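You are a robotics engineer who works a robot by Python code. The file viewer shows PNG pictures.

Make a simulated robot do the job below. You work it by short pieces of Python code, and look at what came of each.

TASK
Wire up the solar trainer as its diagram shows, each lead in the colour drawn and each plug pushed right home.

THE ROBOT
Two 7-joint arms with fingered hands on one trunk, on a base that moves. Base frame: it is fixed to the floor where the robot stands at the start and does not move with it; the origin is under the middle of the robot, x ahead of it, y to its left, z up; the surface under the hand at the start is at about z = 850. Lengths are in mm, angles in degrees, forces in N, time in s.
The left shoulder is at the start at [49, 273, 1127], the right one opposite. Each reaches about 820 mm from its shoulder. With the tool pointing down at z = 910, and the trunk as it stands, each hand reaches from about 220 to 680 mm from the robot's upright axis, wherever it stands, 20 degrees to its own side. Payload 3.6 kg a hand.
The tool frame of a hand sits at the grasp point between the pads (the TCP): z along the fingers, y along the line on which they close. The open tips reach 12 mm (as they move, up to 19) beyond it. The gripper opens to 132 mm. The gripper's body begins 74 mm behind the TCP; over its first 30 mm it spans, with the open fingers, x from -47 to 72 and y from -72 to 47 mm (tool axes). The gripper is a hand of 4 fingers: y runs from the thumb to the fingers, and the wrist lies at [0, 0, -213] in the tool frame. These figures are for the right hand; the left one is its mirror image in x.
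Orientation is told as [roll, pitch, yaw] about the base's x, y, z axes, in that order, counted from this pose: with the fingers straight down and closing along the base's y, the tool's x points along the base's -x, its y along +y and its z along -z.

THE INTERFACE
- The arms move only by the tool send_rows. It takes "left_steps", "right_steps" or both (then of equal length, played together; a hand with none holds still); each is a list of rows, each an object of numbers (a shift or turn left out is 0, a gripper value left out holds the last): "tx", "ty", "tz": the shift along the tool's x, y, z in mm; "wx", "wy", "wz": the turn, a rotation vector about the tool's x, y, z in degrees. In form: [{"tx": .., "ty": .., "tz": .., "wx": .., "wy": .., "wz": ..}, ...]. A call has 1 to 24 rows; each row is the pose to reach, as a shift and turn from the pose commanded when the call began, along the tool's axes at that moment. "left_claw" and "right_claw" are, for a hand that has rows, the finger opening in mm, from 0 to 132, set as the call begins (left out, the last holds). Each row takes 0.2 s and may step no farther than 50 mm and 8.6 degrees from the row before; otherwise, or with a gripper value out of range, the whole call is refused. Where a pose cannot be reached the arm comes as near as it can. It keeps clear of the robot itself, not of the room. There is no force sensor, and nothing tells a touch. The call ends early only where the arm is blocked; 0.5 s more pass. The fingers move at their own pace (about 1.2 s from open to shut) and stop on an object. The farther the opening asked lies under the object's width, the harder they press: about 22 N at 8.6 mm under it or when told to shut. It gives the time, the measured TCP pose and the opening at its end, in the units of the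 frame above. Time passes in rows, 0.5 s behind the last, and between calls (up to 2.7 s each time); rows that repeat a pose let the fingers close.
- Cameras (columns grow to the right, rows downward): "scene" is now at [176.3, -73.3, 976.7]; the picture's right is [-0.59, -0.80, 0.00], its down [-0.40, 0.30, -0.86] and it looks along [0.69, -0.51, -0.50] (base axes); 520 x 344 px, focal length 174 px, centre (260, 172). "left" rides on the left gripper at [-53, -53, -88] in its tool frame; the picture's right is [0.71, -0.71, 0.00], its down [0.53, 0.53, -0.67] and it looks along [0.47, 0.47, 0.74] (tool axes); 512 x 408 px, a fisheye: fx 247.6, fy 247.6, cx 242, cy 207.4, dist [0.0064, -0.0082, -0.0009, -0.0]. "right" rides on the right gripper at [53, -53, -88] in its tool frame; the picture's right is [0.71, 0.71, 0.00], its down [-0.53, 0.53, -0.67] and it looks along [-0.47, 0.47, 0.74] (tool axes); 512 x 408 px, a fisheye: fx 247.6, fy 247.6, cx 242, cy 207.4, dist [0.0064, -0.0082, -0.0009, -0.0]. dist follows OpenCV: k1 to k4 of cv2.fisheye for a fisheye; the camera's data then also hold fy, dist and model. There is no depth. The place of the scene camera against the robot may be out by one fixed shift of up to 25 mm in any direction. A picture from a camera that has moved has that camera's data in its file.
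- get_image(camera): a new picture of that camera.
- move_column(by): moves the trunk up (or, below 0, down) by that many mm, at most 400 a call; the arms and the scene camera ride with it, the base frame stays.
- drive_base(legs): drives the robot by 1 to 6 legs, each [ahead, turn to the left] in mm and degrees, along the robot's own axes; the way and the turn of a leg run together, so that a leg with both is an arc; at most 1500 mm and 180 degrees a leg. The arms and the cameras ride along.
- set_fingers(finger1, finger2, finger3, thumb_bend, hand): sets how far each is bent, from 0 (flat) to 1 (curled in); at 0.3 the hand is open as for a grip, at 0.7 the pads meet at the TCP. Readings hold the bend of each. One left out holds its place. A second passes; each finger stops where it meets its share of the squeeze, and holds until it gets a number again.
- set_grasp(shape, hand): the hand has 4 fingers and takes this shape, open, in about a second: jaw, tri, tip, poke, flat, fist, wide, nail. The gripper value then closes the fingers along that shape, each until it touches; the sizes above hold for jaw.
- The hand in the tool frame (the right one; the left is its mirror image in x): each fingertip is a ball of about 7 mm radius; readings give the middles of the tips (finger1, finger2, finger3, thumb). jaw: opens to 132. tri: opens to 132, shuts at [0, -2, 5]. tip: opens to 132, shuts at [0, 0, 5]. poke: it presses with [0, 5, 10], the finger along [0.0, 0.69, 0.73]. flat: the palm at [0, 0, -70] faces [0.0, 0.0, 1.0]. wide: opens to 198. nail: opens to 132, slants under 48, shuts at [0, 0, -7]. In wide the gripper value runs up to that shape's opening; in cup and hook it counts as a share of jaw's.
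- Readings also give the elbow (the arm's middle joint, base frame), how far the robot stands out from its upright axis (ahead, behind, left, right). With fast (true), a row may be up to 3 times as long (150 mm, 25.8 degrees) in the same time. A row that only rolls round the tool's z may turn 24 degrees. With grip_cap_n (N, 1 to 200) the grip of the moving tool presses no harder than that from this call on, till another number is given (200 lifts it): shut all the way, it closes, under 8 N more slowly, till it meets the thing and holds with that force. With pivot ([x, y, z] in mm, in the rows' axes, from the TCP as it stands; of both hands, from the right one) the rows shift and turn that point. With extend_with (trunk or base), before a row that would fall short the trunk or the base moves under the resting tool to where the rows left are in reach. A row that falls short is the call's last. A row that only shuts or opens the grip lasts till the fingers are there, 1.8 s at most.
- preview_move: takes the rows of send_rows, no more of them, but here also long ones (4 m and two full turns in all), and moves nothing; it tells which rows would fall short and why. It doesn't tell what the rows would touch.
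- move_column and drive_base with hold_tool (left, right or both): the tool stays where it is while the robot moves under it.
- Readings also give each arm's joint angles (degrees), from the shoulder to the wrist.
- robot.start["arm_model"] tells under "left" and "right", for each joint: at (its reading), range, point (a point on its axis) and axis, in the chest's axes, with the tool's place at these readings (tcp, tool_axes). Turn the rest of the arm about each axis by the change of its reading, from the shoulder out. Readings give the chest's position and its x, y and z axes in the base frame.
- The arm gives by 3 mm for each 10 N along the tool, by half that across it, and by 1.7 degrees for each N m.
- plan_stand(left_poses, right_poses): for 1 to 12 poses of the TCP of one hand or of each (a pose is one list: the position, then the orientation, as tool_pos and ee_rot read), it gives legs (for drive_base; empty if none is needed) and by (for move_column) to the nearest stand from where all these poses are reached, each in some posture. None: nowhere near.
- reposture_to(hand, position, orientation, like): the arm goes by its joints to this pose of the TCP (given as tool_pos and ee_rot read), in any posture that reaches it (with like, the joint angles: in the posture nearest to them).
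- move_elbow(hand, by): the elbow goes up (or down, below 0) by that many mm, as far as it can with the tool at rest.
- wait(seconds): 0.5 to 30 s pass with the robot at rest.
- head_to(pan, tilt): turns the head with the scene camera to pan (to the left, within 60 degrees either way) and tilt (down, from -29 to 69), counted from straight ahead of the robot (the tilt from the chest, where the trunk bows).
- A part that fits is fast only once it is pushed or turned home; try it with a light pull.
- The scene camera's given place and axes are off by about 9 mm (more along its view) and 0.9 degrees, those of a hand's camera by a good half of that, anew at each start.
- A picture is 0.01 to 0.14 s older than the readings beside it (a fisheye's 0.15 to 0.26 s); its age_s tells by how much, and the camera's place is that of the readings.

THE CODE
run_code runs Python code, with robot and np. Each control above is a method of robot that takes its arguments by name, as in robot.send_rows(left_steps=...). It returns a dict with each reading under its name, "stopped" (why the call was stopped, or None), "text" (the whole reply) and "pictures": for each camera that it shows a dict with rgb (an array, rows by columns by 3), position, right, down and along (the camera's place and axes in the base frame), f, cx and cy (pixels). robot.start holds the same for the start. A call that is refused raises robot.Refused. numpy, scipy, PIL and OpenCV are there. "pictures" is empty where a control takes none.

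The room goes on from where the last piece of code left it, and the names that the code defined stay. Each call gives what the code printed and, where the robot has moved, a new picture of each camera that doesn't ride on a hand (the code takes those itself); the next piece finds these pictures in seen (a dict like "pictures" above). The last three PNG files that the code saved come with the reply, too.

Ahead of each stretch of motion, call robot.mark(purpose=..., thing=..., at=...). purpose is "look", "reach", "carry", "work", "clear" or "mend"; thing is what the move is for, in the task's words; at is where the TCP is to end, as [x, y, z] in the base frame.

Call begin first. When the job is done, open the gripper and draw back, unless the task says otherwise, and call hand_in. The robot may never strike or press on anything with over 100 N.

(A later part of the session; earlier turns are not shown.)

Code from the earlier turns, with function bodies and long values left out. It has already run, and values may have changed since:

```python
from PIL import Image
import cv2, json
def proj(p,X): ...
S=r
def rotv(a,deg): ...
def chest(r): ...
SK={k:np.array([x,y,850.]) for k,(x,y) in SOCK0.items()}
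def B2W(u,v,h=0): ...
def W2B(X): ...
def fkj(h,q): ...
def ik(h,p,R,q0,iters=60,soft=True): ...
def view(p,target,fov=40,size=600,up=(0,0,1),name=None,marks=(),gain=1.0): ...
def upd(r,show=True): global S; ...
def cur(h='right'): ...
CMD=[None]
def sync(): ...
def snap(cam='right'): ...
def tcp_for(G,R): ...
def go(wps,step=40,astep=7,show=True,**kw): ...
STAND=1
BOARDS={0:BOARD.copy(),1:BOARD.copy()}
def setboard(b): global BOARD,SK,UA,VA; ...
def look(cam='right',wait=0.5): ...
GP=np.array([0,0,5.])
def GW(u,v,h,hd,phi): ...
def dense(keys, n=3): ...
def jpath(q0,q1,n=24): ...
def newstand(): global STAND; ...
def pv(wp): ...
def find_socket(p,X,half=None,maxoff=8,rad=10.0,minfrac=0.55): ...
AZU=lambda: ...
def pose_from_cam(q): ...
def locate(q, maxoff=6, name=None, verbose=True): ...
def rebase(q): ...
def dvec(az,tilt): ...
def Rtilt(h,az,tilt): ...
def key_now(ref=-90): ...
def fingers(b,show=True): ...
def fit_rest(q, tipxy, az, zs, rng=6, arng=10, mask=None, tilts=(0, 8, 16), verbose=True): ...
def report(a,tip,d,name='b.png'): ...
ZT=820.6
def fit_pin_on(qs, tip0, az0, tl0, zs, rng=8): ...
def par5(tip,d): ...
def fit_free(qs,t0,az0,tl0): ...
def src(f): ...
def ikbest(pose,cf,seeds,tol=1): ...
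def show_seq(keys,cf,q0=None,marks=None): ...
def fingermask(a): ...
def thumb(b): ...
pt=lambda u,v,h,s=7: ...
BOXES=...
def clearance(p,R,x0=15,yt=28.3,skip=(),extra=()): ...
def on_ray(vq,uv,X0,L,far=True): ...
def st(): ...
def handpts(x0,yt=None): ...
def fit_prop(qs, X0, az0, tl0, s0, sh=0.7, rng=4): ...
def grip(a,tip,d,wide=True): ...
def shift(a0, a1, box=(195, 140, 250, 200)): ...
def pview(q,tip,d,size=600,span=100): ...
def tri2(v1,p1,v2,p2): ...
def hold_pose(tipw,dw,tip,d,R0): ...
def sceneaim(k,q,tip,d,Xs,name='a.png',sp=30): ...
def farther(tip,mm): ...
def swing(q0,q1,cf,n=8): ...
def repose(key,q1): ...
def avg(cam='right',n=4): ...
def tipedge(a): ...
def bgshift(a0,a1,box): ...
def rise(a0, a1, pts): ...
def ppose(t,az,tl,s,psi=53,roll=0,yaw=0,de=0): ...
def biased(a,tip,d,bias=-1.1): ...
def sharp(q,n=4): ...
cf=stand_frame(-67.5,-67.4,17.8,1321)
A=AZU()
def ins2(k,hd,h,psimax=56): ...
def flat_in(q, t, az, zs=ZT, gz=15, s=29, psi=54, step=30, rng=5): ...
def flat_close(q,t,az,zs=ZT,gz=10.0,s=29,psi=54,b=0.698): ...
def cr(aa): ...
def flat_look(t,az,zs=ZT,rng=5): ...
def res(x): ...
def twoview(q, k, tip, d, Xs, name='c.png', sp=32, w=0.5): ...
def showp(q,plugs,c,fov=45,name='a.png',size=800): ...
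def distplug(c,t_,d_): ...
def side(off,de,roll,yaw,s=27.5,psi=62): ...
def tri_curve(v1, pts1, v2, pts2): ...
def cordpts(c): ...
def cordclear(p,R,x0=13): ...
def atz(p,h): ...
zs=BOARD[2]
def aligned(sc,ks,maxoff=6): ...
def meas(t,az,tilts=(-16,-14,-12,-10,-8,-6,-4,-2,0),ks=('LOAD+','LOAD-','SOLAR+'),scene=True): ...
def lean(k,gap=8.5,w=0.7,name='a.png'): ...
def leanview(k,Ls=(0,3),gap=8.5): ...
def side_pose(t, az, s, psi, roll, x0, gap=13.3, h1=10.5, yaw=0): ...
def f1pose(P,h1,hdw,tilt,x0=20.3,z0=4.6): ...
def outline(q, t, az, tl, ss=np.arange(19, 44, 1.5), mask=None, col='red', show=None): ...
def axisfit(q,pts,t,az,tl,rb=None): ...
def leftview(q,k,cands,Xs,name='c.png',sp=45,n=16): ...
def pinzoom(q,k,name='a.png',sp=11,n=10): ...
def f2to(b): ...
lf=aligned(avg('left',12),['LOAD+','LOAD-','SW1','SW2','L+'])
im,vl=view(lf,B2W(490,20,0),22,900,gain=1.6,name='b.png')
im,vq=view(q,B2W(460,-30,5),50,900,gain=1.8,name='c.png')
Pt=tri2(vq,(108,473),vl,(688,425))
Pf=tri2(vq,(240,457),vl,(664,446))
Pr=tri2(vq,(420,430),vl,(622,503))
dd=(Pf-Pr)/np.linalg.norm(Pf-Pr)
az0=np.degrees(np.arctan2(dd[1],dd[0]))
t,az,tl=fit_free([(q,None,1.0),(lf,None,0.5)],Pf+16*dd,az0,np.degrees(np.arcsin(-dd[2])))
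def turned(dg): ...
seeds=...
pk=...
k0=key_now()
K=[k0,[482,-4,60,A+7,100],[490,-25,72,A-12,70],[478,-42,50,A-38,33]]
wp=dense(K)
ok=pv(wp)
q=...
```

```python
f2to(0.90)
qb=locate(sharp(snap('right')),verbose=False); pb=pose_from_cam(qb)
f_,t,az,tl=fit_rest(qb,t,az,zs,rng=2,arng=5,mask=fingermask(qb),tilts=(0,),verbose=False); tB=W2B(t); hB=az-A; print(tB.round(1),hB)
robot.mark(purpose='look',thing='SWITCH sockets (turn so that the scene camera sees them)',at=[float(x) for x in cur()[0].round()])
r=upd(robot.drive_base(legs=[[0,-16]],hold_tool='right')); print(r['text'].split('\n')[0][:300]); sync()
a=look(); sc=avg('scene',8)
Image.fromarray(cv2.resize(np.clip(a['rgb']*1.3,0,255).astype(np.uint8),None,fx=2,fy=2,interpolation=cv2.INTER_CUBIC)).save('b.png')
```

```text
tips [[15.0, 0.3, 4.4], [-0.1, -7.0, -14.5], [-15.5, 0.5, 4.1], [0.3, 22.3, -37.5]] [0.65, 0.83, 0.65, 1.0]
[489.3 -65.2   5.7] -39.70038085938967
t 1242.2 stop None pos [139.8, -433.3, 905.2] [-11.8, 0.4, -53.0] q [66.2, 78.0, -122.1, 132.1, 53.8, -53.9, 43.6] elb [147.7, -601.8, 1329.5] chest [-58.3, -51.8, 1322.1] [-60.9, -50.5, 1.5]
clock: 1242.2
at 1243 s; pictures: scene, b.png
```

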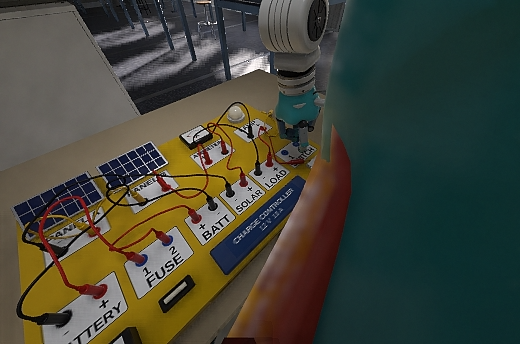

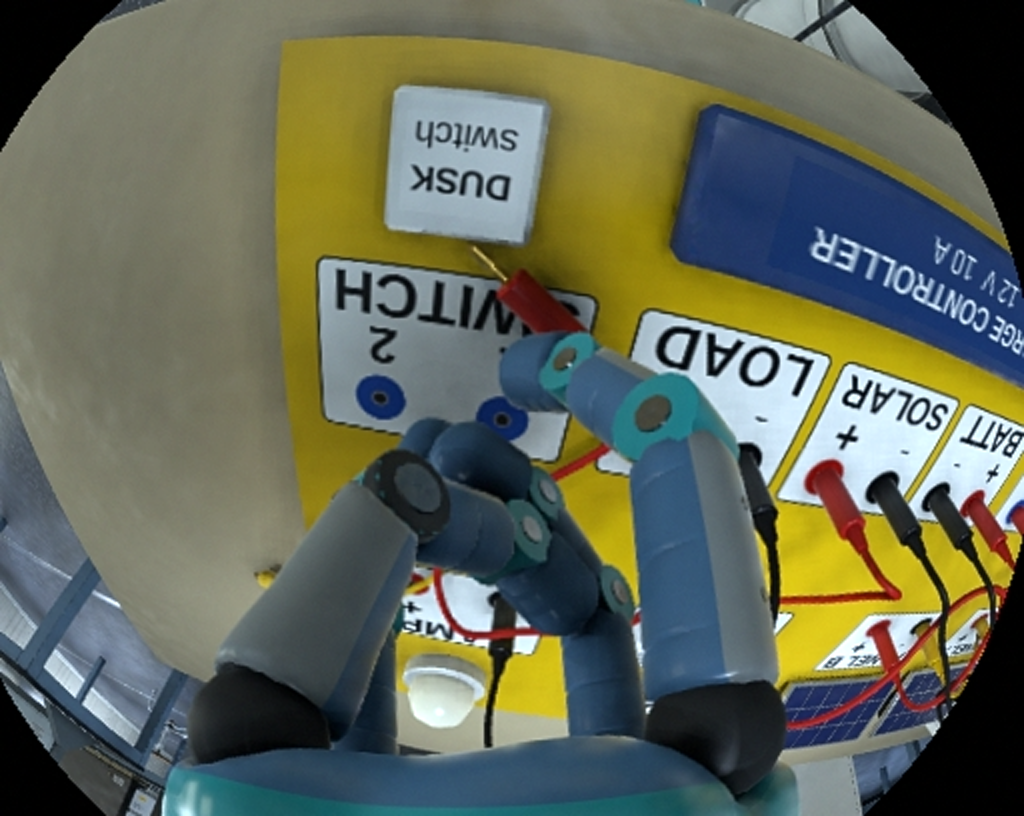

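```python
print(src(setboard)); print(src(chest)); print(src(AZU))
views={'right':sharp(a,6),'scene':sc,'left':avg('left',8)}; obs={}
for nm,v in views.items():
    o={}
    for k_,X in SK.items():
        f=find_socket(v,X,maxoff=10,minfrac=0.5)
        if f is not None: o[k_]=f[2]
    obs[nm]=o; print(nm,{k_:(X-SK[k_])[:2].round(1).tolist() for k_,X in o.items()})
```

```text
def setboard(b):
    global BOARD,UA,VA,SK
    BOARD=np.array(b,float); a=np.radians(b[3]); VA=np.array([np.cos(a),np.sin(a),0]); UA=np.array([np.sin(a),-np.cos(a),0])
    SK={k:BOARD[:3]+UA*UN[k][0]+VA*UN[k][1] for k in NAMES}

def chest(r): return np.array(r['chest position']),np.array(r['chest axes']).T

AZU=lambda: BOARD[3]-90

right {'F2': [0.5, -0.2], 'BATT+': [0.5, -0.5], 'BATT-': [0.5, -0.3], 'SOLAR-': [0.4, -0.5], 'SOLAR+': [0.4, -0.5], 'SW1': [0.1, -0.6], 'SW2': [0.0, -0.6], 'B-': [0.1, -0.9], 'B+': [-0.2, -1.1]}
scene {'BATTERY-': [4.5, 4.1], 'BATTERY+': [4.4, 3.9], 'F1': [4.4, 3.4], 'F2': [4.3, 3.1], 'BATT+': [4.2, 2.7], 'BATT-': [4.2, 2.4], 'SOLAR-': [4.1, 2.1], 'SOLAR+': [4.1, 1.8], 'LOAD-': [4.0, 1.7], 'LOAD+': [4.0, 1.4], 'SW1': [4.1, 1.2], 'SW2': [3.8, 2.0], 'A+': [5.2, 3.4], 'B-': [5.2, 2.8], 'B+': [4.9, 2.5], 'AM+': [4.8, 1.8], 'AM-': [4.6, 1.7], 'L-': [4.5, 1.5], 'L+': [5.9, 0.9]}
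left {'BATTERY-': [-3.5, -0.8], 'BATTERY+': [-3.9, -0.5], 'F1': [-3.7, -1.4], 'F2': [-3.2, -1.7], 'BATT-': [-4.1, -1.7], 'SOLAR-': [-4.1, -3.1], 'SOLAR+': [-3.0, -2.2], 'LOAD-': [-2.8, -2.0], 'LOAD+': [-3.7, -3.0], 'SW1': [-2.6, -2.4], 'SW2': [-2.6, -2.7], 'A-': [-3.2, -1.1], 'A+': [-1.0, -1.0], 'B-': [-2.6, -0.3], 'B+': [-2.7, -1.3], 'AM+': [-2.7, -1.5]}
at 1243 s; pictures: none, as the robot has not moved
```

```python
newstand(); setboard(BOARD+np.array([0.2,-0.6,0,0])); BOARDS[STAND]=BOARD.copy(); cf=chest(S); zs=BOARD[2]
q=locate(views['right']); m=fingermask(a)
f_,t,az,tl=fit_rest(q,B2W(*tB),A+hB,zs,rng=2,arng=5,mask=m,tilts=(0,)); print(W2B(t).round(1),az-A)
# the DUSK block's far side
im,vq=view(q,B2W(470,-62,5),36,700,gain=1.5)
for u in range(440,525,4):
    for (v,h,col) in ((-68,0,(0,255,0)),(-68,8,(255,0,255))):
        x,y=proj(vq,B2W(u,v,h)); cv2.circle(im,(int(x),int(y)),1,col,-1)
for v in range(-112,-66,4):
    x,y=proj(vq,B2W(460,v,0)); cv2.circle(im,(int(x),int(y)),1,(0,255,0),-1)
Image.fromarray(im).save('a.png')
rebase(q); p_,R_=ppose(t,az,0,30,psi=73,yaw=-4,de=12); print(W2B(p_+R_@GP).round(1),clearance(p_,R_,x0=15.3))
robot.mark(purpose='mend',thing='fallen red plug beside the DUSK block',at=[float(x) for x in B2W(465,-46,8).round()])
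if pv([(p_,R_)]):
    go([(p_+[0,0,10],R_),(p_,R_)],step=20)
    r=upd(robot.set_fingers(finger1=0.66,finger3=0.66,finger2=0.86,hand='right'),False); print(r['right_fingertips'],r['right_bend'])
    q,t,az,tip,d=flat_look(t,az,zs,rng=2)
```

```text
located by 2 sockets: shift [ 0.2 -0.  -0.1] rot [-0.01  0.   -0.01] rms 0.02
  fit by tilt [(0, 47.9)]
[490.5 -61.7   5.7] -31.28132839109233
[464.8 -46.1  17.7] [('dusk', (3.3, 'f1')), ('LOAD+', (6.6, 'f2')), ('board', (10.2, 'f1'))]
  preview 1 rows: every row is in reach
t 1244.0 stop None pos [132.4, -419.2, 871.6] [-17.0, 0.0, -49.8] q [62.9, 67.6, -121.4, 126.2, 55.2, -57.3, 45.5] elb [182.0, -573.3, 1291.8] chest [-57.7, -52.8, 1321.7] [-57.7, -54.3, 1.4]
  meas-cmd [-2.1 -0.3 -1.3] [ 0.  -0.   0.1]
[[13.2, -0.3, 4.0], [0.2, -5.0, -9.4], [-12.5, -0.2, 5.6], [-0.4, 21.9, -36.7]] [0.66, 0.81, 0.66, 1.0]
  plug [490.6 -61.7   5.7] 326.0 score 38 G over surface 17.6 cmd 17.7 sockets 1 par [27.2 11.9 -3.3 73.  -1.3]
  along 27.3 offset x -3.3 dpinch 5.6 psi 73.0 tips [13.2, -0.3, 4.0] [-12.5, -0.2, 5.6] half 12.85
at 1246 s; pictures: scene, a.png, b.png
```

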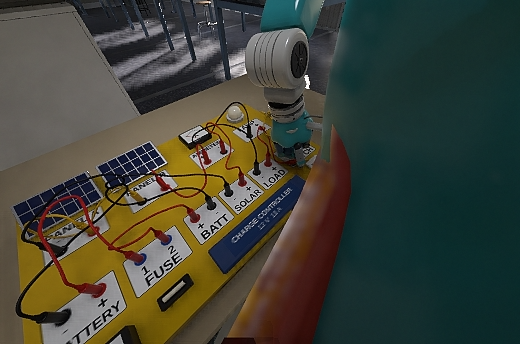

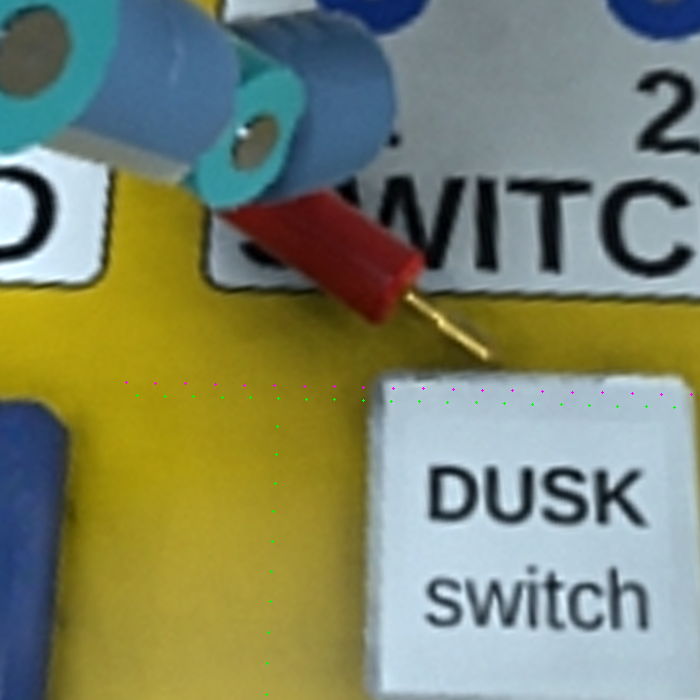

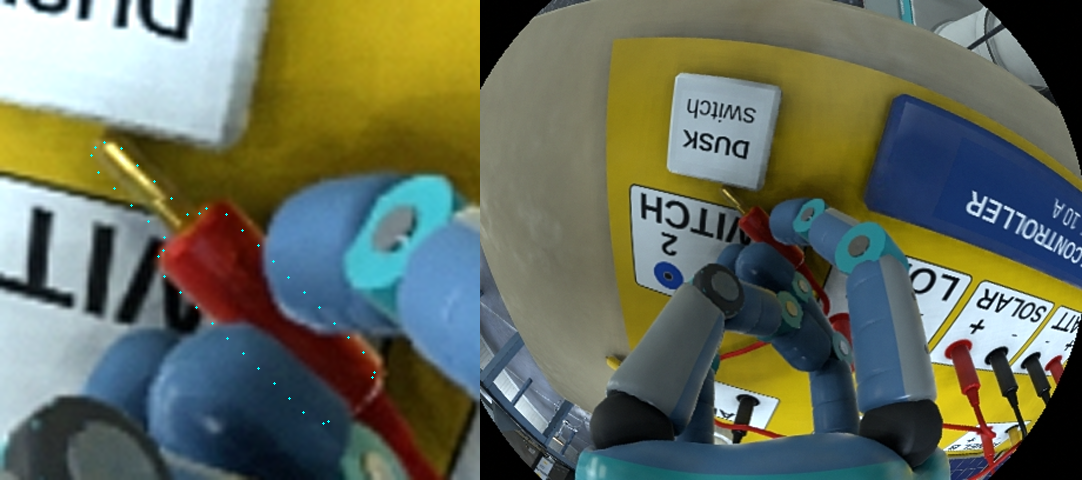

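```python
BOXES['dusk']=(472,520,-112,-67,13)
for yaw in (0,4):
    p_,R_=ppose(t,az,0,29,psi=73,yaw=yaw,de=2.0); print(yaw,W2B(p_+R_@GP).round(1),clearance(p_,R_,x0=13))
rebase(q); p_,R_=ppose(t,az,0,29,psi=73,yaw=2,de=2.0)
go([(p_+[0,0,6],R_),(p_,R_)],step=6)
qq=locate(snap('right')); pos,R=pose_from_cam(qq); print('G',W2B(pos+R@GP).round(1))
fingers(0.697); a0=avg('right',3); qq=locate(a0); pos,R=pose_from_cam(qq); print('G',W2B(pos+R@GP).round(1),tipedge(a0))
tip,d=R.T@(t-pos),R.T@dvec(az,0); T1,D1=grip(a0,tip,d,wide=False)
```

```text
0 [466.5 -45.5   7.7] [('board', (0.2, 'f1')), ('LOAD+', (5.0, 'f2')), ('dusk', (9.5, 'f1'))]
4 [466.5 -45.5   7.7] [('board', (0.2, 'f1')), ('LOAD+', (6.8, 'f2')), ('dusk', (8.6, 'f1'))]
t 1246.8 stop None pos [135.7, -421.3, 863.5] [-17.0, 0.0, -46.4] q [62.4, 65.9, -121.8, 124.5, 54.2, -57.2, 43.1] elb [183.9, -567.2, 1287.0] chest [-57.6, -52.5, 1321.7] [-57.6, -54.3, 1.4]
  meas-cmd [ 1.1 -0.7  0.6] [ 0.  -0.   0.2]
located by 1 sockets: shift [-0.9 -0.5 -0.3] rot [ 0.04 -0.02  0.02] rms 0.02
G [467.1 -45.6   8.3]
  tips [10.9, 0.6, 5.9] [-11.3, -0.5, 6.4]
located by 1 sockets: shift [-0.3 -0.3 -0. ] rot [ 0.01 -0.01  0.01] rms 0.01
G [466.5 -44.6   9.8] (246, 300)
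  refit along,delta,x,psi,yaw [30.4  4.1 -0.3 74.1  0.2] tip [ -0.2 -28.1  17.3] score 38.4
  along 30.4 offset x -0.3 dpinch 3.5 psi 74.0 tips [10.9, 0.6, 5.9] [-11.3, -0.5, 6.4] half 11.1
at 1248 s; pictures: scene, b.png
```

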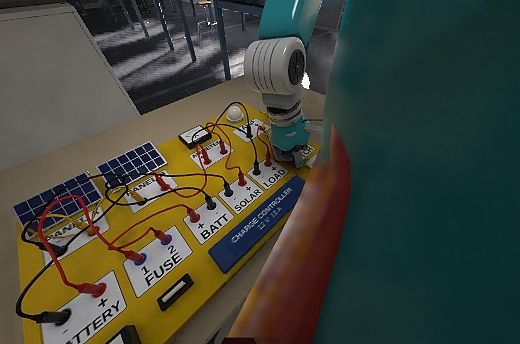

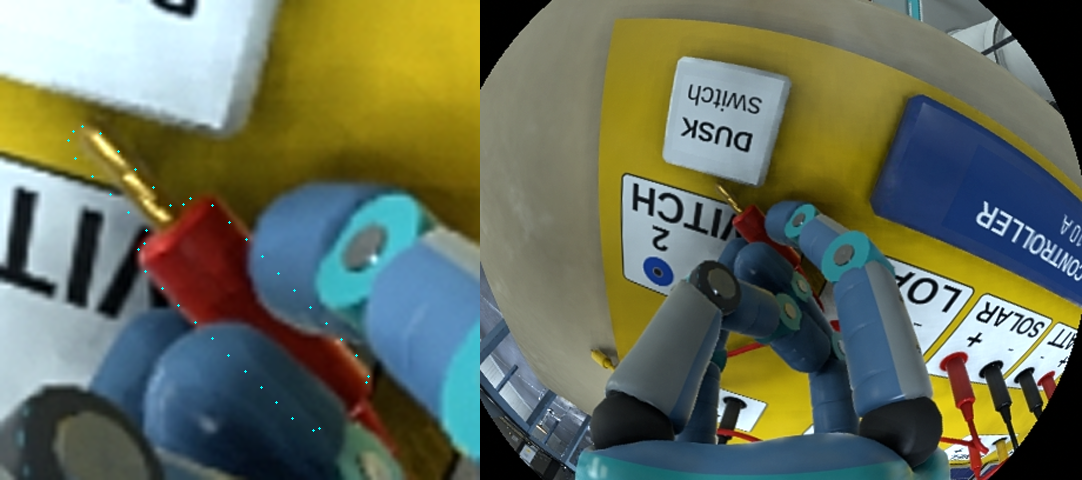

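```python
TIP,DIR=T1,D1; p0,Ra=CMD[0]
Re=Rtilt('right',A-33,0); pe=B2W(619,-46,-26.8)-Re@TIP; print('end G',W2B(pe+Re@GP).round(1),'plug tilt',np.degrees(np.arcsin(-(Re@DIR)[2])).round(1),clearance(pe,Re,x0=14))
hw=A-33
wps=[(p0+[0,0,7],Ra),(p0+[0,0,13]+4*UA+3*VA,Ra),GW(510,-35,24,hw,30),GW(560,-31,22,hw,35),GW(588,-30,8,hw,41),(pe+[0,0,6]-1*UA,Re),(pe,Re)]
for w in wps[1:]: print(W2B(w[0]+w[1]@TIP).round(),clearance(*w,x0=11)[:2])
robot.mark(purpose='mend',thing='red plug: prop it over the board edge for a deeper pinch',at=[float(x) for x in pe.round()])
if pv(wps):
    go(wps,step=15,astep=4)
    a=look(); q=locate(sharp(a)); pos,R=pose_from_cam(q); print('G',W2B(pos+R@GP).round(1)); T1,D1=grip(sharp(a),TIP,DIR,wide=True); print('tip',W2B(pos+R@T1).round(1),tipedge(a))
```

```text
end G [595.3 -30.9 -14.5] plug tilt 15.9 [('table', (7.8, 'f1')), ('board', (10.6, 'f2')), ('dusk', (45.8, 'f1'))]
[496. -58.  17.] [('LOAD+', (9.3, 'f2')), ('dusk', (11.2, 'f1'))]
[536. -51.  19.] [('board', (16.5, 'f1')), ('dusk', (18.0, 'f1'))]
[585. -47.  15.] [('board', (14.5, 'f1')), ('dusk', (31.6, 'f1'))]
[612. -46.  -2.] [('board', (17.4, 'f1')), ('table', (30.4, 'f1'))]
[618. -46. -21.] [('table', (13.8, 'f1')), ('board', (16.1, 'f2'))]
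[619. -46. -27.] [('table', (7.8, 'f1')), ('board', (10.6, 'f2'))]
  preview 6 rows: every row is in reach
t 1251.0 stop None pos [115.4, -550.5, 839.5] [-0.2, 0.0, -47.3] q [47.9, 89.5, -121.4, 114.5, 37.0, -23.8, 28.6] elb [66.6, -633.2, 1329.3] chest [-57.5, -53.6, 1321.3] [-57.6, -54.3, 1.4]
  meas-cmd [ 0.2 -0.6 -1.4] [-0.1  0.1  0.3]
located by 1 sockets: shift [ 0.2 -0.6 -0.6] rot [ 0.02 -0.04  0.  ] rms 0.02
G [595.  -30.3 -16. ]
  refit along,delta,x,psi,yaw [31.8  3.8  0.1 73.8  1.1] tip [  0.7 -29.5  17.5] score 10.4
  along 31.8 offset x 0.1 dpinch 3.9 psi 74.0 tips [8.4, -0.3, 5.1] [-8.2, -0.5, 5.1] half 8.3
tip [619.5 -46.8 -28.4] (232, 308)
at 1252 s; pictures: scene, b.png
```

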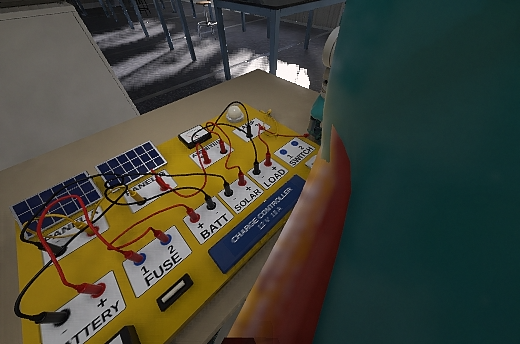

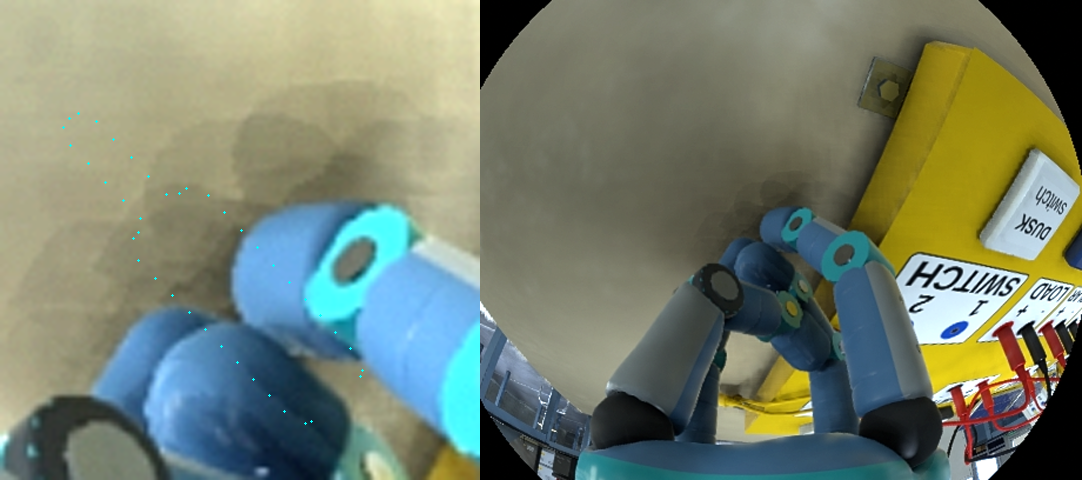

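```python
sc=aligned(avg('scene',12),['LOAD+','LOAD-','SW1','SW2','L+'],maxoff=8); im,vs=view(sc,B2W(520,30,10),22,900,gain=1.6,name='a.png')
lf=aligned(avg('left',12),['LOAD+','LOAD-','SW1','SW2','L+'],maxoff=8); im,vl=view(lf,B2W(540,60,0),28,900,gain=1.6,name='b.png'); print(W2B(lf['position']).round(),W2B(sc['position']).round())
im,vq=view(q,B2W(560,20,-5),70,900,gain=1.8,name='c.png')
```

```text
LOAD+ [-4.8 -2.4  0. ]
LOAD- [-4.9 -2.3  0. ]
SW1 [-4.6 -2.4  0. ]
SW2 [-4.7 -2.1  0. ]
L+ [-5.4 -1.5  0. ]
LOAD+ [-0.3  2.1  0. ]
LOAD- [-0.8  1.7 -0. ]
SW1 [-1.   1.6  0. ]
SW2 [-1.1  1.5  0. ]
[ 97. 141. 636.] [ 206. -196.  318.]
at 1252 s; pictures: a.png, b.png, c.png
```

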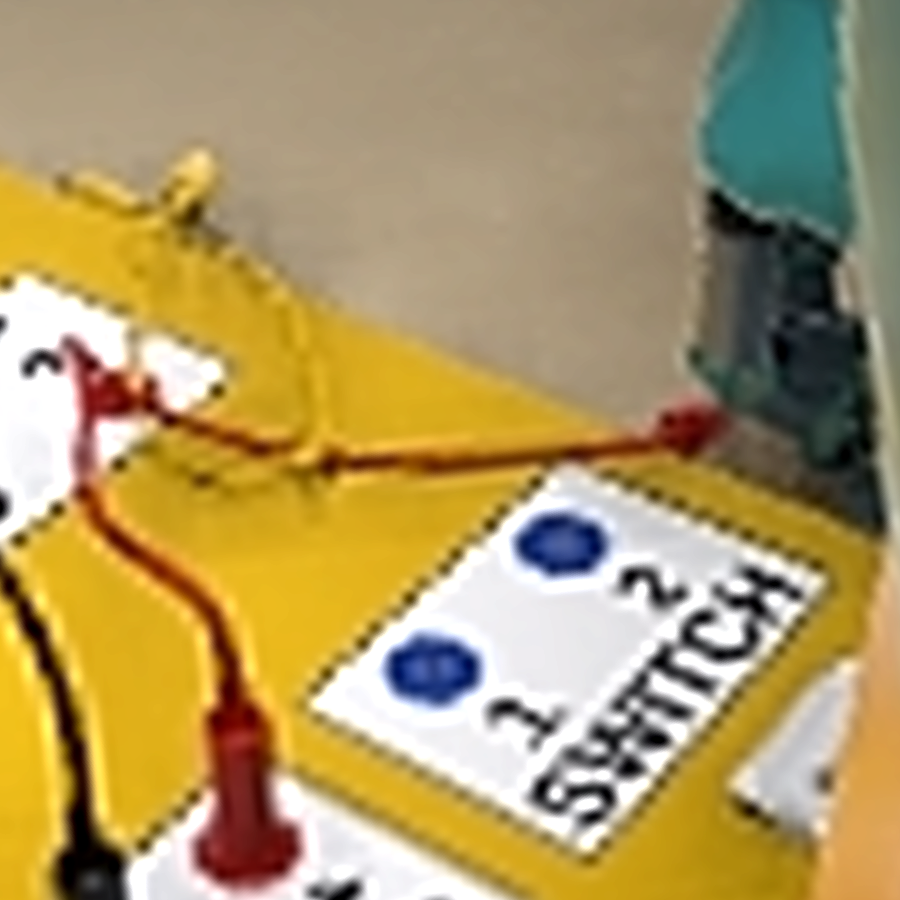

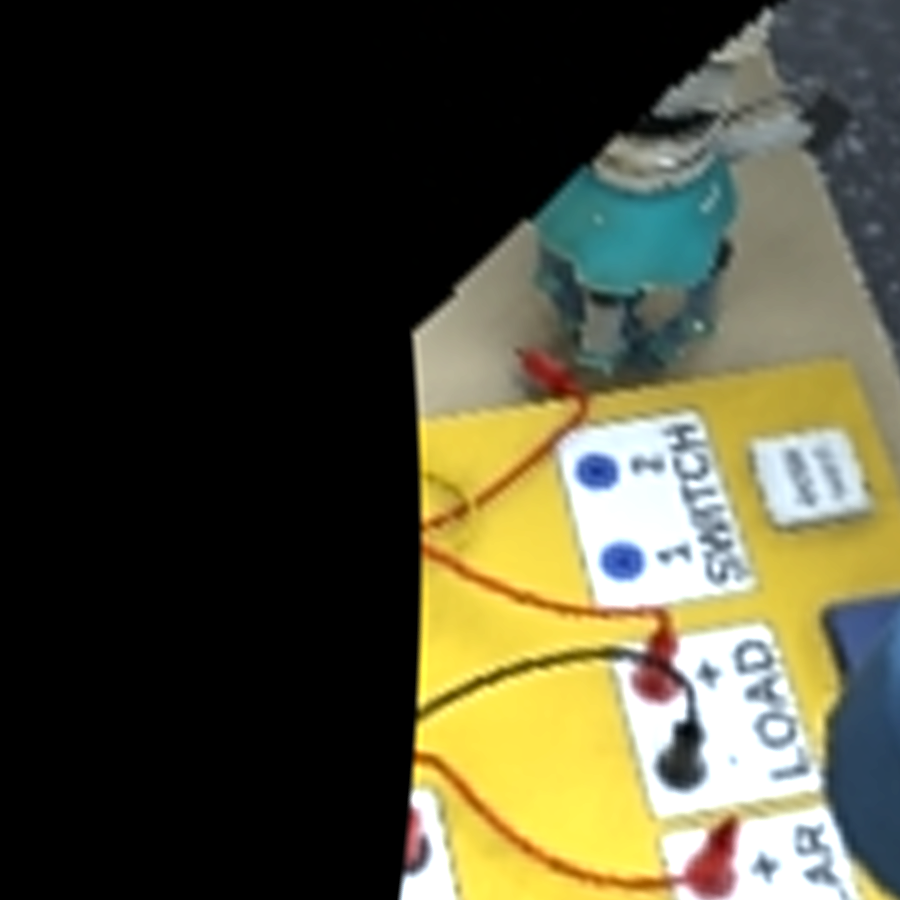

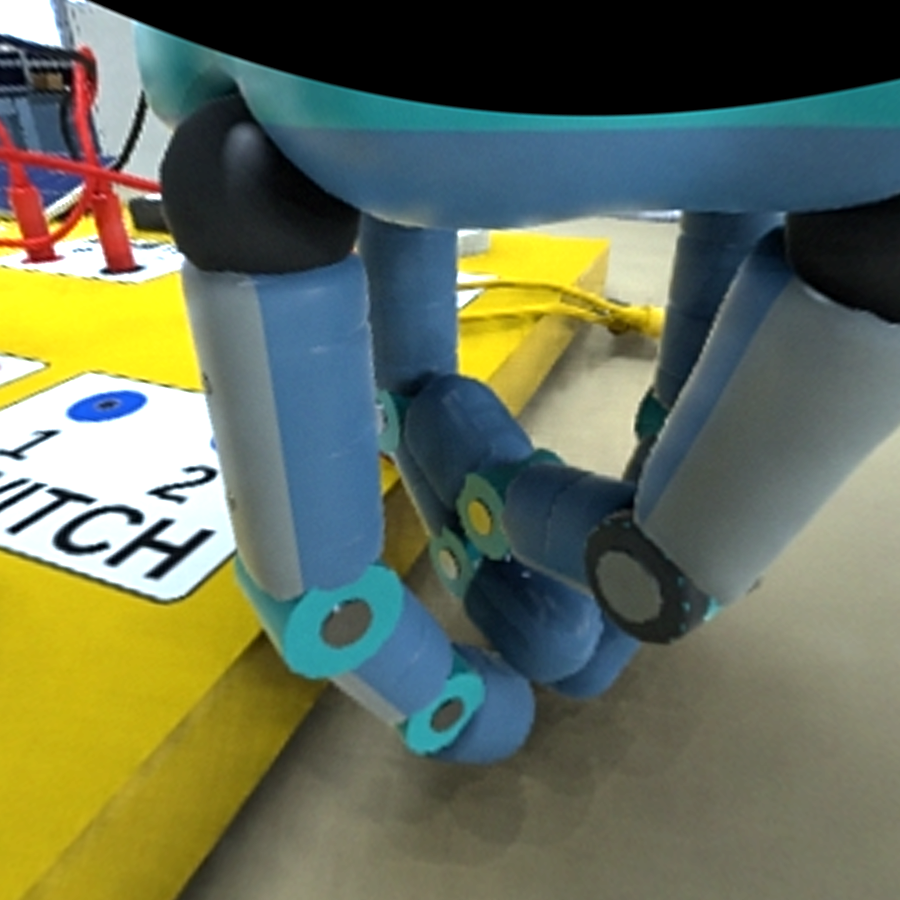

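```python
Pf=tri2(vs,(712,420),vl,(524,356)); Pr=tri2(vs,(672,437),vl,(566,383)); Pb=tri2(vs,(655,438),vl,(585,405))
for P in (Pf,Pr,Pb): print(W2B(P).round(1),proj(vs,P).round(),proj(vl,P).round())
dd=(Pf-Pr)/np.linalg.norm(Pf-Pr); az0=np.degrees(np.arctan2(dd[1],dd[0])); print(np.linalg.norm(Pf-Pr),az0-A,np.degrees(np.arcsin(-dd[2])))
t,az,tl=fit_free([(sc,None,1.0),(lf,None,1.0)],Pf+16*dd,az0,np.degrees(np.arcsin(-dd[2])))
t,az,tl=fit_pin_on([(sc,None,1.0),(lf,None,1.0)],t,az,tl,ZT,rng=6)
showp(sc,[(t,az,tl)],t-25*dvec(az,tl),fov=9,name='a.png',size=600); showp(lf,[(t,az,tl)],t-25*dvec(az,tl),fov=7,name='b.png',size=600)
A=AZU()
```

```text
[605.9  12.8 -28. ] [713. 419.] [524. 357.]
[568.3   2.4  -3.9] [675. 434.] [566. 385.]
[549.7  -1.8   7.4] [650. 443.] [586. 401.]
45.83178163301761 15.40574423243524 31.711397178531673
  two-view: tip [600.8  15.  -26.6] heading 22.1 tilt 32.7 axis over table at s=32 20.5 score 139.9
  tip [603.8  12.6 -29. ] heading 16.8 tilt 34.9 score 140.0
at 1252 s; pictures: a.png, b.png
```

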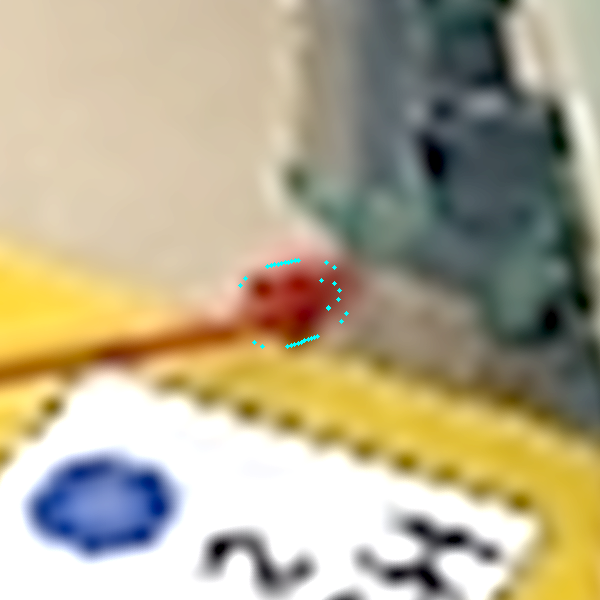

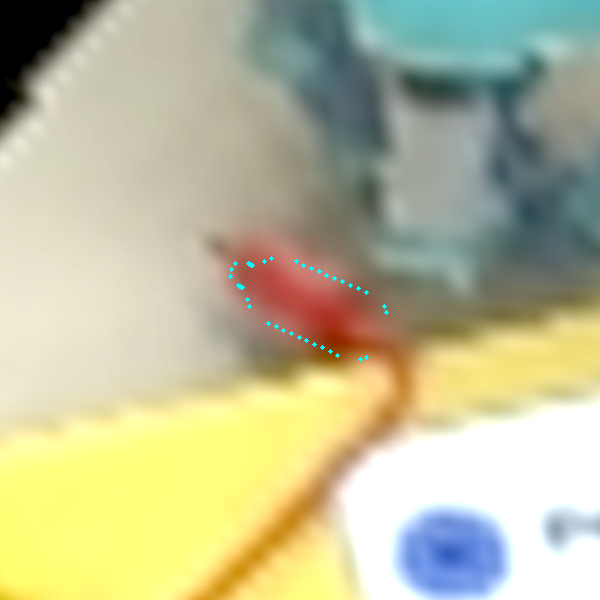

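```python
rebase(q); k0=key_now(-130)
K=[k0,[597,-24,8,A-22,45],[592,5,14,A+17,44]]
wp=dense(K); show_seq(K,cf); ok=pv(wp)
robot.mark(purpose='mend',thing='red plug leaning on the board edge',at=[float(x) for x in B2W(588,9,-14).round()])
if ok:
    go(wp); fingers(0.645)
    a=look(wait=0); q=locate(sharp(a)); m=fingermask(a)
    sc=aligned(avg('scene',12),['LOAD+','LOAD-','SW1','SW2'],maxoff=8); lf=aligned(avg('left',12),['LOAD+','LOAD-','SW1','SW2'],maxoff=8)
    t,az,tl=fit_pin_on([(q,m,1.0),(lf,None,0.3),(sc,None,0.2)],B2W(612,16,-28),A+18,30,ZT,rng=6)
    showp(q,[(t,az,tl)],t-25*dvec(az,tl),fov=45,name='a.png',size=800); showp(lf,[(t,az,tl)],t-25*dvec(az,tl),fov=9,name='b.png',size=600)
```

```text
[ 597  -24    8 -127   45] [  40   95 -109  118   46  -27    6] min|q6| 27 step 8 err 0 margin 26 elbow [700 -75 491]
    [592   5  14 -88  44] [  43   94 -107  116   53  -30  -38] min|q6| 28 step 8 err 0 margin 27 elbow [696 -66 491]
  preview 9 rows: every row is in reach
t 1253.8 stop None pos [150.9, -556.3, 870.2] [-0.9, -0.5, 2.1] q [57.1, 92.5, -124.1, 115.6, 50.2, -25.8, -32.3] elb [70.7, -632.6, 1351.3] chest [-57.4, -53.7, 1321.1] [-57.6, -54.3, 1.4]
  meas-cmd [ 0.1 -0.6  0.7] [ 0.1 -0.5 -0.3]
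  tips [15.4, -0.3, 5.1] [-16.4, -0.6, 5.0]
located by 1 sockets: shift [ 0.5 -0.8 -0.6] rot [ 0.03 -0.04  0.  ] rms 0.02
LOAD+ [-4.8 -2.4  0. ]
LOAD- [-5.  -2.2  0. ]
SW1 [-4.6 -2.4  0. ]
SW2 [-4.7 -2.   0. ]
LOAD+ [-0.1  2.2  0. ]
LOAD- [-0.6  1.8  0. ]
SW1 [-0.8  1.7  0. ]
SW2 [-1.   1.6  0. ]
  tip [612.3  14.5 -28.7] heading 13.8 tilt 25.2 score 73.4
at 1255 s; pictures: scene, a.png, b.png
```

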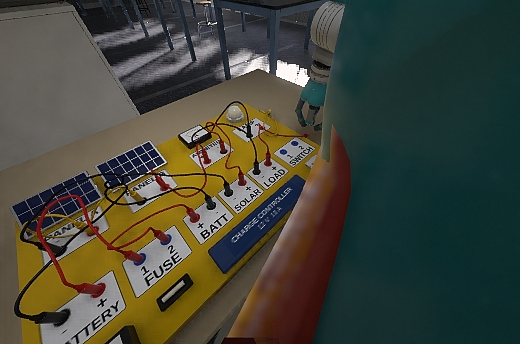

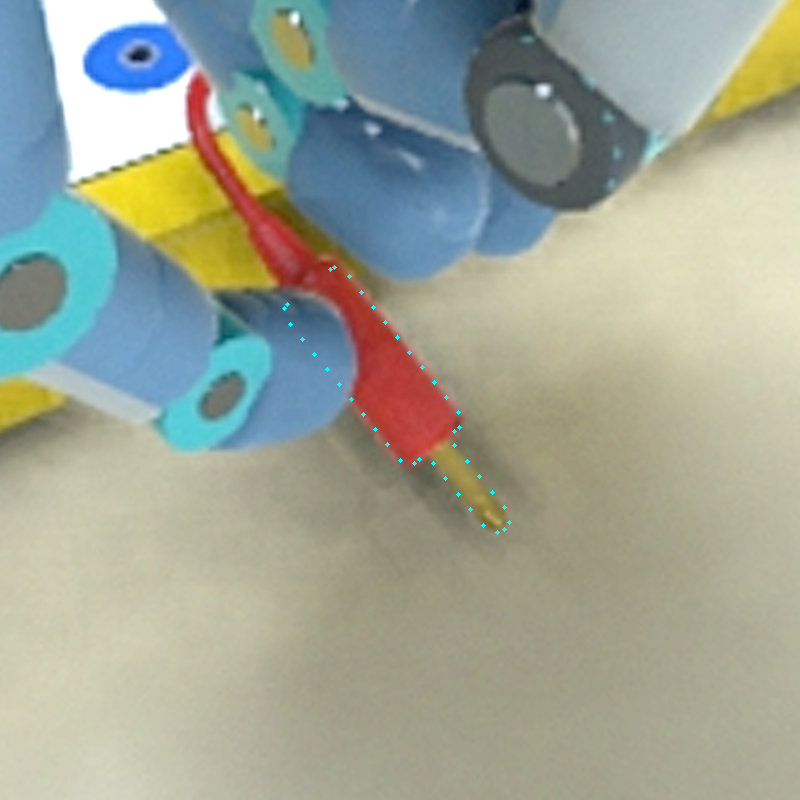

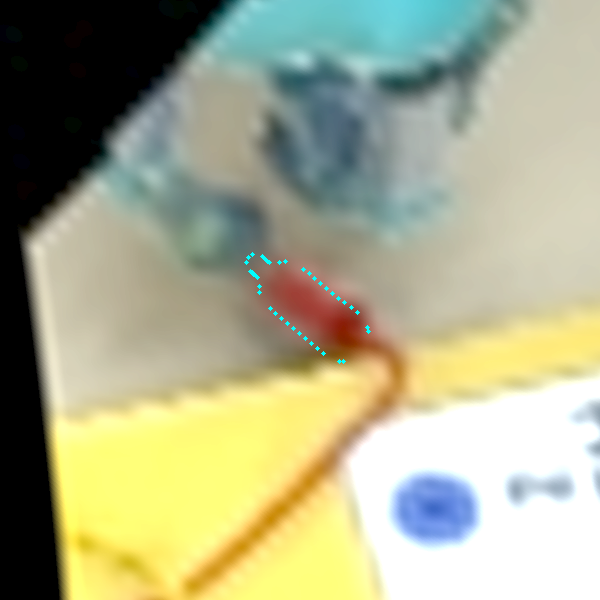

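```python
rebase(q); p_,R_=ppose(t,az,tl,28,psi=62,de=-1.0); print(W2B(p_+R_@GP).round(1),clearance(p_,R_,x0=16))
e_=R_@np.array([0,np.cos(np.radians(62)),np.sin(np.radians(62))])
go([(p_-9*e_+[0,0,3],R_),(p_,R_)],step=8)
a=look(); q=locate(sharp(a)); m=fingermask(a); pos,R=pose_from_cam(q); print('G',W2B(pos+R@GP).round(1))
t1,az1,tl1=fit_pin_on([(q,m,1.0)],t,az,tl,ZT,rng=3)
tip,d=R.T@(t1-pos),R.T@dvec(az1,tl1); report(a,tip,d); print(par5(tip,d).round(1))
showp(q,[(t1,az1,tl1)],t1-25*dvec(az1,tl1),fov=45,name='a.png',size=700)
```

```text
[587.3   8.3 -17.6] [('board', (2.8, 'f2')), ('table', (4.7, 'f1')), ('dusk', (63.1, 'f2'))]
t 1256.6 stop None pos [154.3, -550.4, 839.8] [-2.6, 0.0, -0.8] q [52.0, 86.3, -120.4, 111.6, 45.4, -27.7, -22.8] elb [90.5, -626.4, 1323.9] chest [-57.9, -53.2, 1321.2] [-57.6, -54.3, 1.4]
  meas-cmd [-0.9  1.4  2. ] [ 0.2 -0.  -0. ]
no sockets seen
G [586.4   6.8 -15.5]
  tip [612.1  13.6 -28.4] heading 11.8 tilt 17.5 score 41.6
  along 29.2 offset x -1.5 dpinch 1.5 psi 70.0 tips [15.4, -0.3, 5.1] [-16.4, -0.6, 5.0] half 15.9
[29.3  4.3 -1.5 69.8  1.8]
at 1258 s; pictures: scene, b.png, a.png
```

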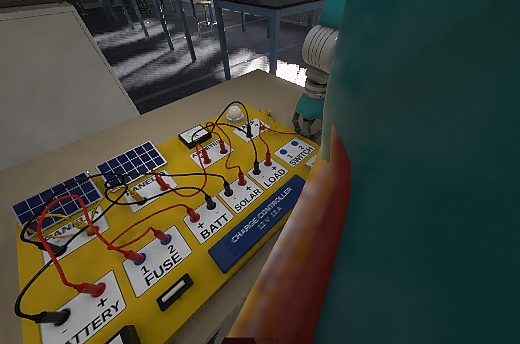

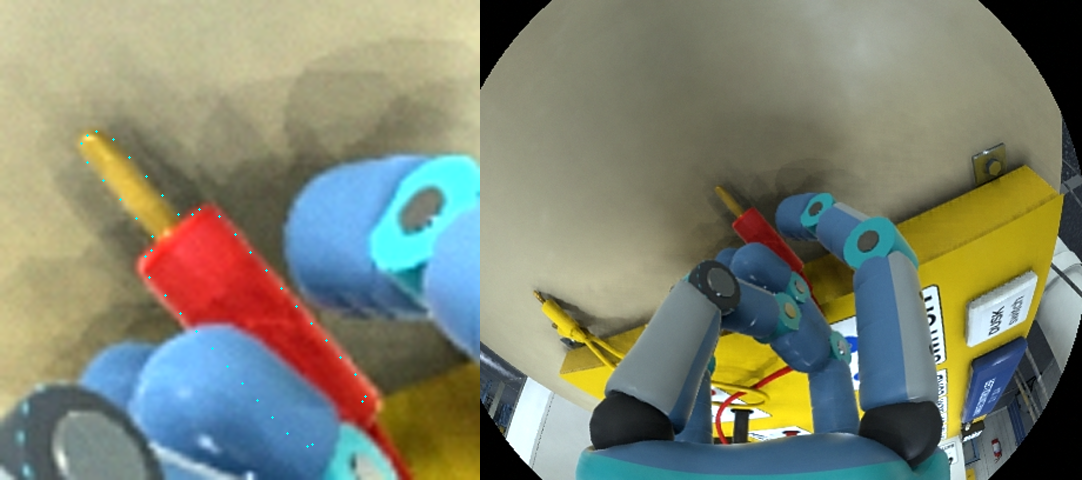

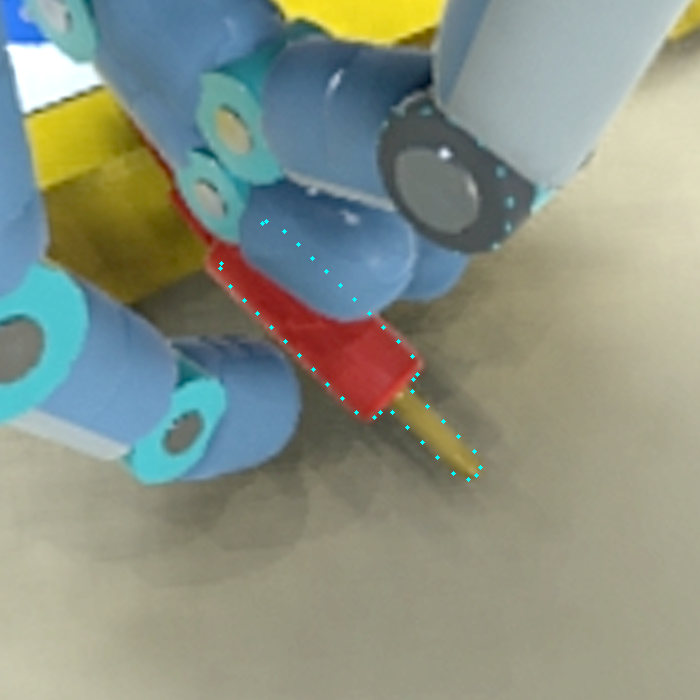

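```python
pos,R=pose_from_cam(q); Gn=pos+R@GP
Rn=Rtilt('right',az,-1.5); e_=np.cross(dvec(az,24),np.cross([0,0,-1.],dvec(az,24))); e_/=np.linalg.norm(e_)
pn=tcp_for(Gn+2.6*e_+0.6*dvec(az,24)-0.4*Rn[:,0],Rn); print(W2B(pn+Rn@GP).round(1),clearance(pn,Rn,x0=16))
go([(pn,Rn)],step=5)
fingers(0.69)
a=look(); q=locate(sharp(a)); pos,R=pose_from_cam(q); print('G',W2B(pos+R@GP).round(1),tipedge(a),S['right_fingertips'])
tip,d=R.T@(t1-pos),R.T@dvec(az,24); T1,D1=grip(sharp(a),tip,d,wide=True)
```

```text
[585.8   7.  -18.1] [('table', (4.3, 'f1')), ('board', (4.4, 'f2')), ('dusk', (63.0, 'f2'))]
t 1258.2 stop None pos [154.2, -550.7, 839.1] [1.5, 0.3, -0.9] q [53.7, 86.6, -123.4, 109.6, 52.1, -21.3, -29.3] elb [89.0, -625.4, 1329.3] chest [-57.7, -53.4, 1321.1] [-57.6, -54.3, 1.4]
  meas-cmd [-0.2 -0.3  1.7] [ 0.   0.3 -0.1]
  tips [10.1, 0.0, 7.3] [-9.8, 0.2, 6.4]
no sockets seen
G [585.5   6.1 -16.5] (241, 310) [[11.5, -0.1, 7.3], [0.7, -6.8, -12.2], [-9.8, 0.2, 6.4], [0.3, 20.3, -36.3]]
  refit along,delta,x,psi,yaw [30.3 -2.8  0.9 69.5 -0.9] tip [  0.4 -29.4  12.9] score 38.4
  along 30.3 offset x 0.9 dpinch -1.1 psi 70.0 tips [11.5, -0.1, 7.3] [-9.8, 0.2, 6.4] half 10.65
at 1260 s; pictures: scene, b.png
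```

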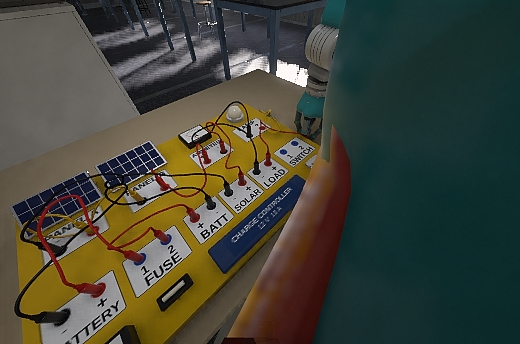

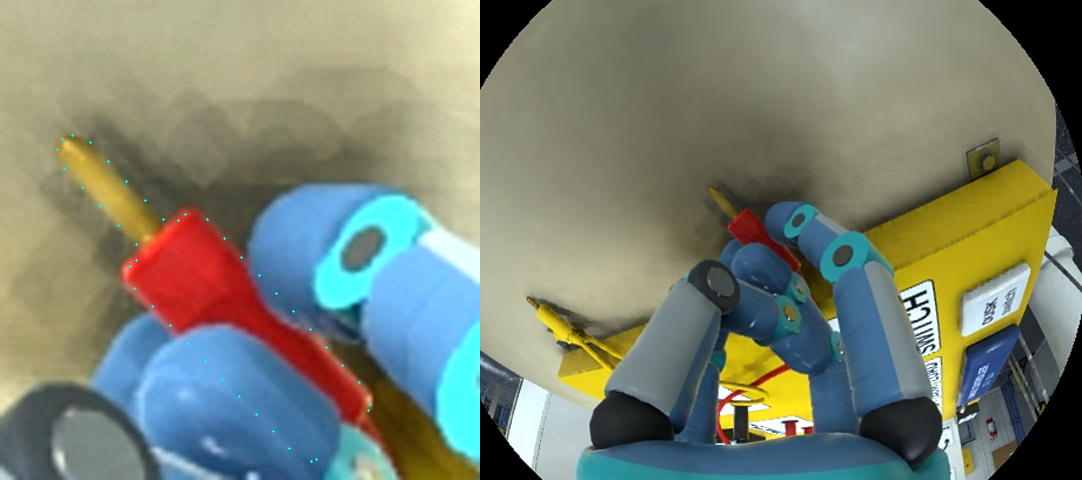

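```python
TIP,DIR=T1,D1; k='SW1'; hd=A+10
k0=key_now(-90); print(np.round(k0,1)); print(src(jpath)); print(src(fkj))
for nm,K in {'a':[k0,[586,6,15,A+14,50],[560,3,50,A+12,72],[505,0,60,A+10,100]],
             'b':[k0,[586,6,15,A+18,48],[560,3,50,A+28,66],[505,0,60,A+18,100]],
             'c':[k0,[586,6,15,A+20,48],[560,3,50,A+38,62],[505,0,60,A+22,100]],
             'd':[k0,[586,6,15,A+10,50],[560,3,50,A+0,70],[505,0,60,A+5,100]]}.items():
    print(nm); show_seq(K,cf)
```

```text
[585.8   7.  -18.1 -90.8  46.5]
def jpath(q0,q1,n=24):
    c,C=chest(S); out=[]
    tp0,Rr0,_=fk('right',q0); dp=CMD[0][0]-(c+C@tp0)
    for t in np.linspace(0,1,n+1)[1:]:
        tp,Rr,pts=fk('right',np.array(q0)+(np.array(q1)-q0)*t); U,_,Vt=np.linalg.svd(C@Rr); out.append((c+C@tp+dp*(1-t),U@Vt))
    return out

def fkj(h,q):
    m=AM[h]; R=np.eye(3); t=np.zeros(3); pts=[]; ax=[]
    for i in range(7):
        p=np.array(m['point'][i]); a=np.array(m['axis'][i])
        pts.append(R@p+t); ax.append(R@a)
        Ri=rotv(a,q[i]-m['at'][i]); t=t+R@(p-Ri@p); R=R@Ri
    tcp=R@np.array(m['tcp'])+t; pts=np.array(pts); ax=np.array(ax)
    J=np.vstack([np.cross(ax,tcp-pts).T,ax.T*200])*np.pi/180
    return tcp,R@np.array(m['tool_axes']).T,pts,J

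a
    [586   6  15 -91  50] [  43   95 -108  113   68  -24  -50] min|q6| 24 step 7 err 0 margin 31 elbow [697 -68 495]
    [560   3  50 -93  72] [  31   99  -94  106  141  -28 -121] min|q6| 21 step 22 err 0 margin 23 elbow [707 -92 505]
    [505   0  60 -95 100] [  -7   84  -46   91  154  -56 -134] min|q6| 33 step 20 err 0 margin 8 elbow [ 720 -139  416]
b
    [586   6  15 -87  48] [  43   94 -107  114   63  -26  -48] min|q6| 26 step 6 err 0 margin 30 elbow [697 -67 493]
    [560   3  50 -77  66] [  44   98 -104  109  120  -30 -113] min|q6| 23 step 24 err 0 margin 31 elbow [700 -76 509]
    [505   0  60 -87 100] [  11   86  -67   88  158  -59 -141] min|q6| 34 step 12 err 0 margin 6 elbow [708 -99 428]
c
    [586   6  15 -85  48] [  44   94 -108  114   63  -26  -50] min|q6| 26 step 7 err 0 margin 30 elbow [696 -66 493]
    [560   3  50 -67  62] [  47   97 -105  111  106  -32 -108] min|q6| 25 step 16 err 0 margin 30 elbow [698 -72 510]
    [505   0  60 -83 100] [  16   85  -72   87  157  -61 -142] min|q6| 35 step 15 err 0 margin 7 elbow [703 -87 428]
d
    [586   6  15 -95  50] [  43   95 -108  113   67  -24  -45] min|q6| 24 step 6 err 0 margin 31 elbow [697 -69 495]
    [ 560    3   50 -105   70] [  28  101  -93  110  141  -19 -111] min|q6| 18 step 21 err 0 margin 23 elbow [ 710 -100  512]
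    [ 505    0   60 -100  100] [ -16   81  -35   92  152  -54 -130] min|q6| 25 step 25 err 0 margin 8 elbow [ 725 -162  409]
at 1260 s; pictures: none, as the robot has not moved
```

```python
c_,C_=cf; qn=np.array(S['right_joint angles'],float)
k1=[588,6,26,A+14,48]; p1,R1=GW(*k1); qa,e,_=ik('right',C_.T@(p1-c_),C_.T@R1,qn,60); print(qa.round(),e)
k2=[484,0,66,A+10,104]
for sd in ([50,88,-122,95,22,45,0],[40,88,-108,95,10,45,10],[58,85,-135,95,35,45,-10]):
    p2,R2=GW(*k2); qb,e,pts=ik('right',C_.T@(p2-c_),C_.T@R2,np.array(sd,float),80); print(qb.round(),round(e,1),'elbow',W2B(c_+C_@pts[3]).round()); swing(qa,qb,cf)
```

```text
[  44.   96. -107.  116.   64.  -27.  -46.] 0.0031599186856251433
[  37.   87. -107.   92.    7.   54.   20.] 0.0 elbow [690. -56. 453.]
[588.   6.  31.] ('board', (28.5, 'f3')) | [574.  41.  25.] ('board', (17.8, 'f1')) | [556.  65.  26.] ('board', (8.1, 'f1')) | [535.  76.  30.] ('board', (12.2, 'f1')) | [515.  74.  38.] ('board', (20.4, 'f1')) | [499.  59.  47.] ('board', (31.1, 'f1')) | [489.  34.  57.] ('board', (44.0, 'f1')) | [488.   1.  69.] ('board', (56.2, 'thumb')) | 
[  37.   87. -107.   92.    7.   54.   21.] 0.0 elbow [690. -56. 453.]
[588.   6.  31.] ('board', (28.5, 'f3')) | [574.  41.  25.] ('board', (17.8, 'f1')) | [556.  65.  26.] ('board', (8.1, 'f1')) | [535.  76.  30.] ('board', (12.3, 'f1')) | [515.  74.  38.] ('board', (20.4, 'f1')) | [499.  59.  47.] ('board', (31.2, 'f1')) | [489.  34.  57.] ('board', (44.0, 'f1')) | [488.   1.  69.] ('board', (56.2, 'thumb')) | 
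[  37.   87. -107.   92.    7.   54.   20.] 0.0 elbow [690. -56. 453.]
[588.   6.  31.] ('board', (28.5, 'f3')) | [574.  41.  25.] ('board', (17.8, 'f1')) | [556.  65.  26.] ('board', (8.1, 'f1')) | [535.  76.  30.] ('board', (12.2, 'f1')) | [515.  74.  38.] ('board', (20.4, 'f1')) | [499.  59.  47.] ('board', (31.1, 'f1')) | [489.  34.  57.] ('board', (44.0, 'f1')) | [488.   1.  69.] ('board', (56.2, 'thumb')) |
at 1260 s; pictures: none, as the robot has not moved
```

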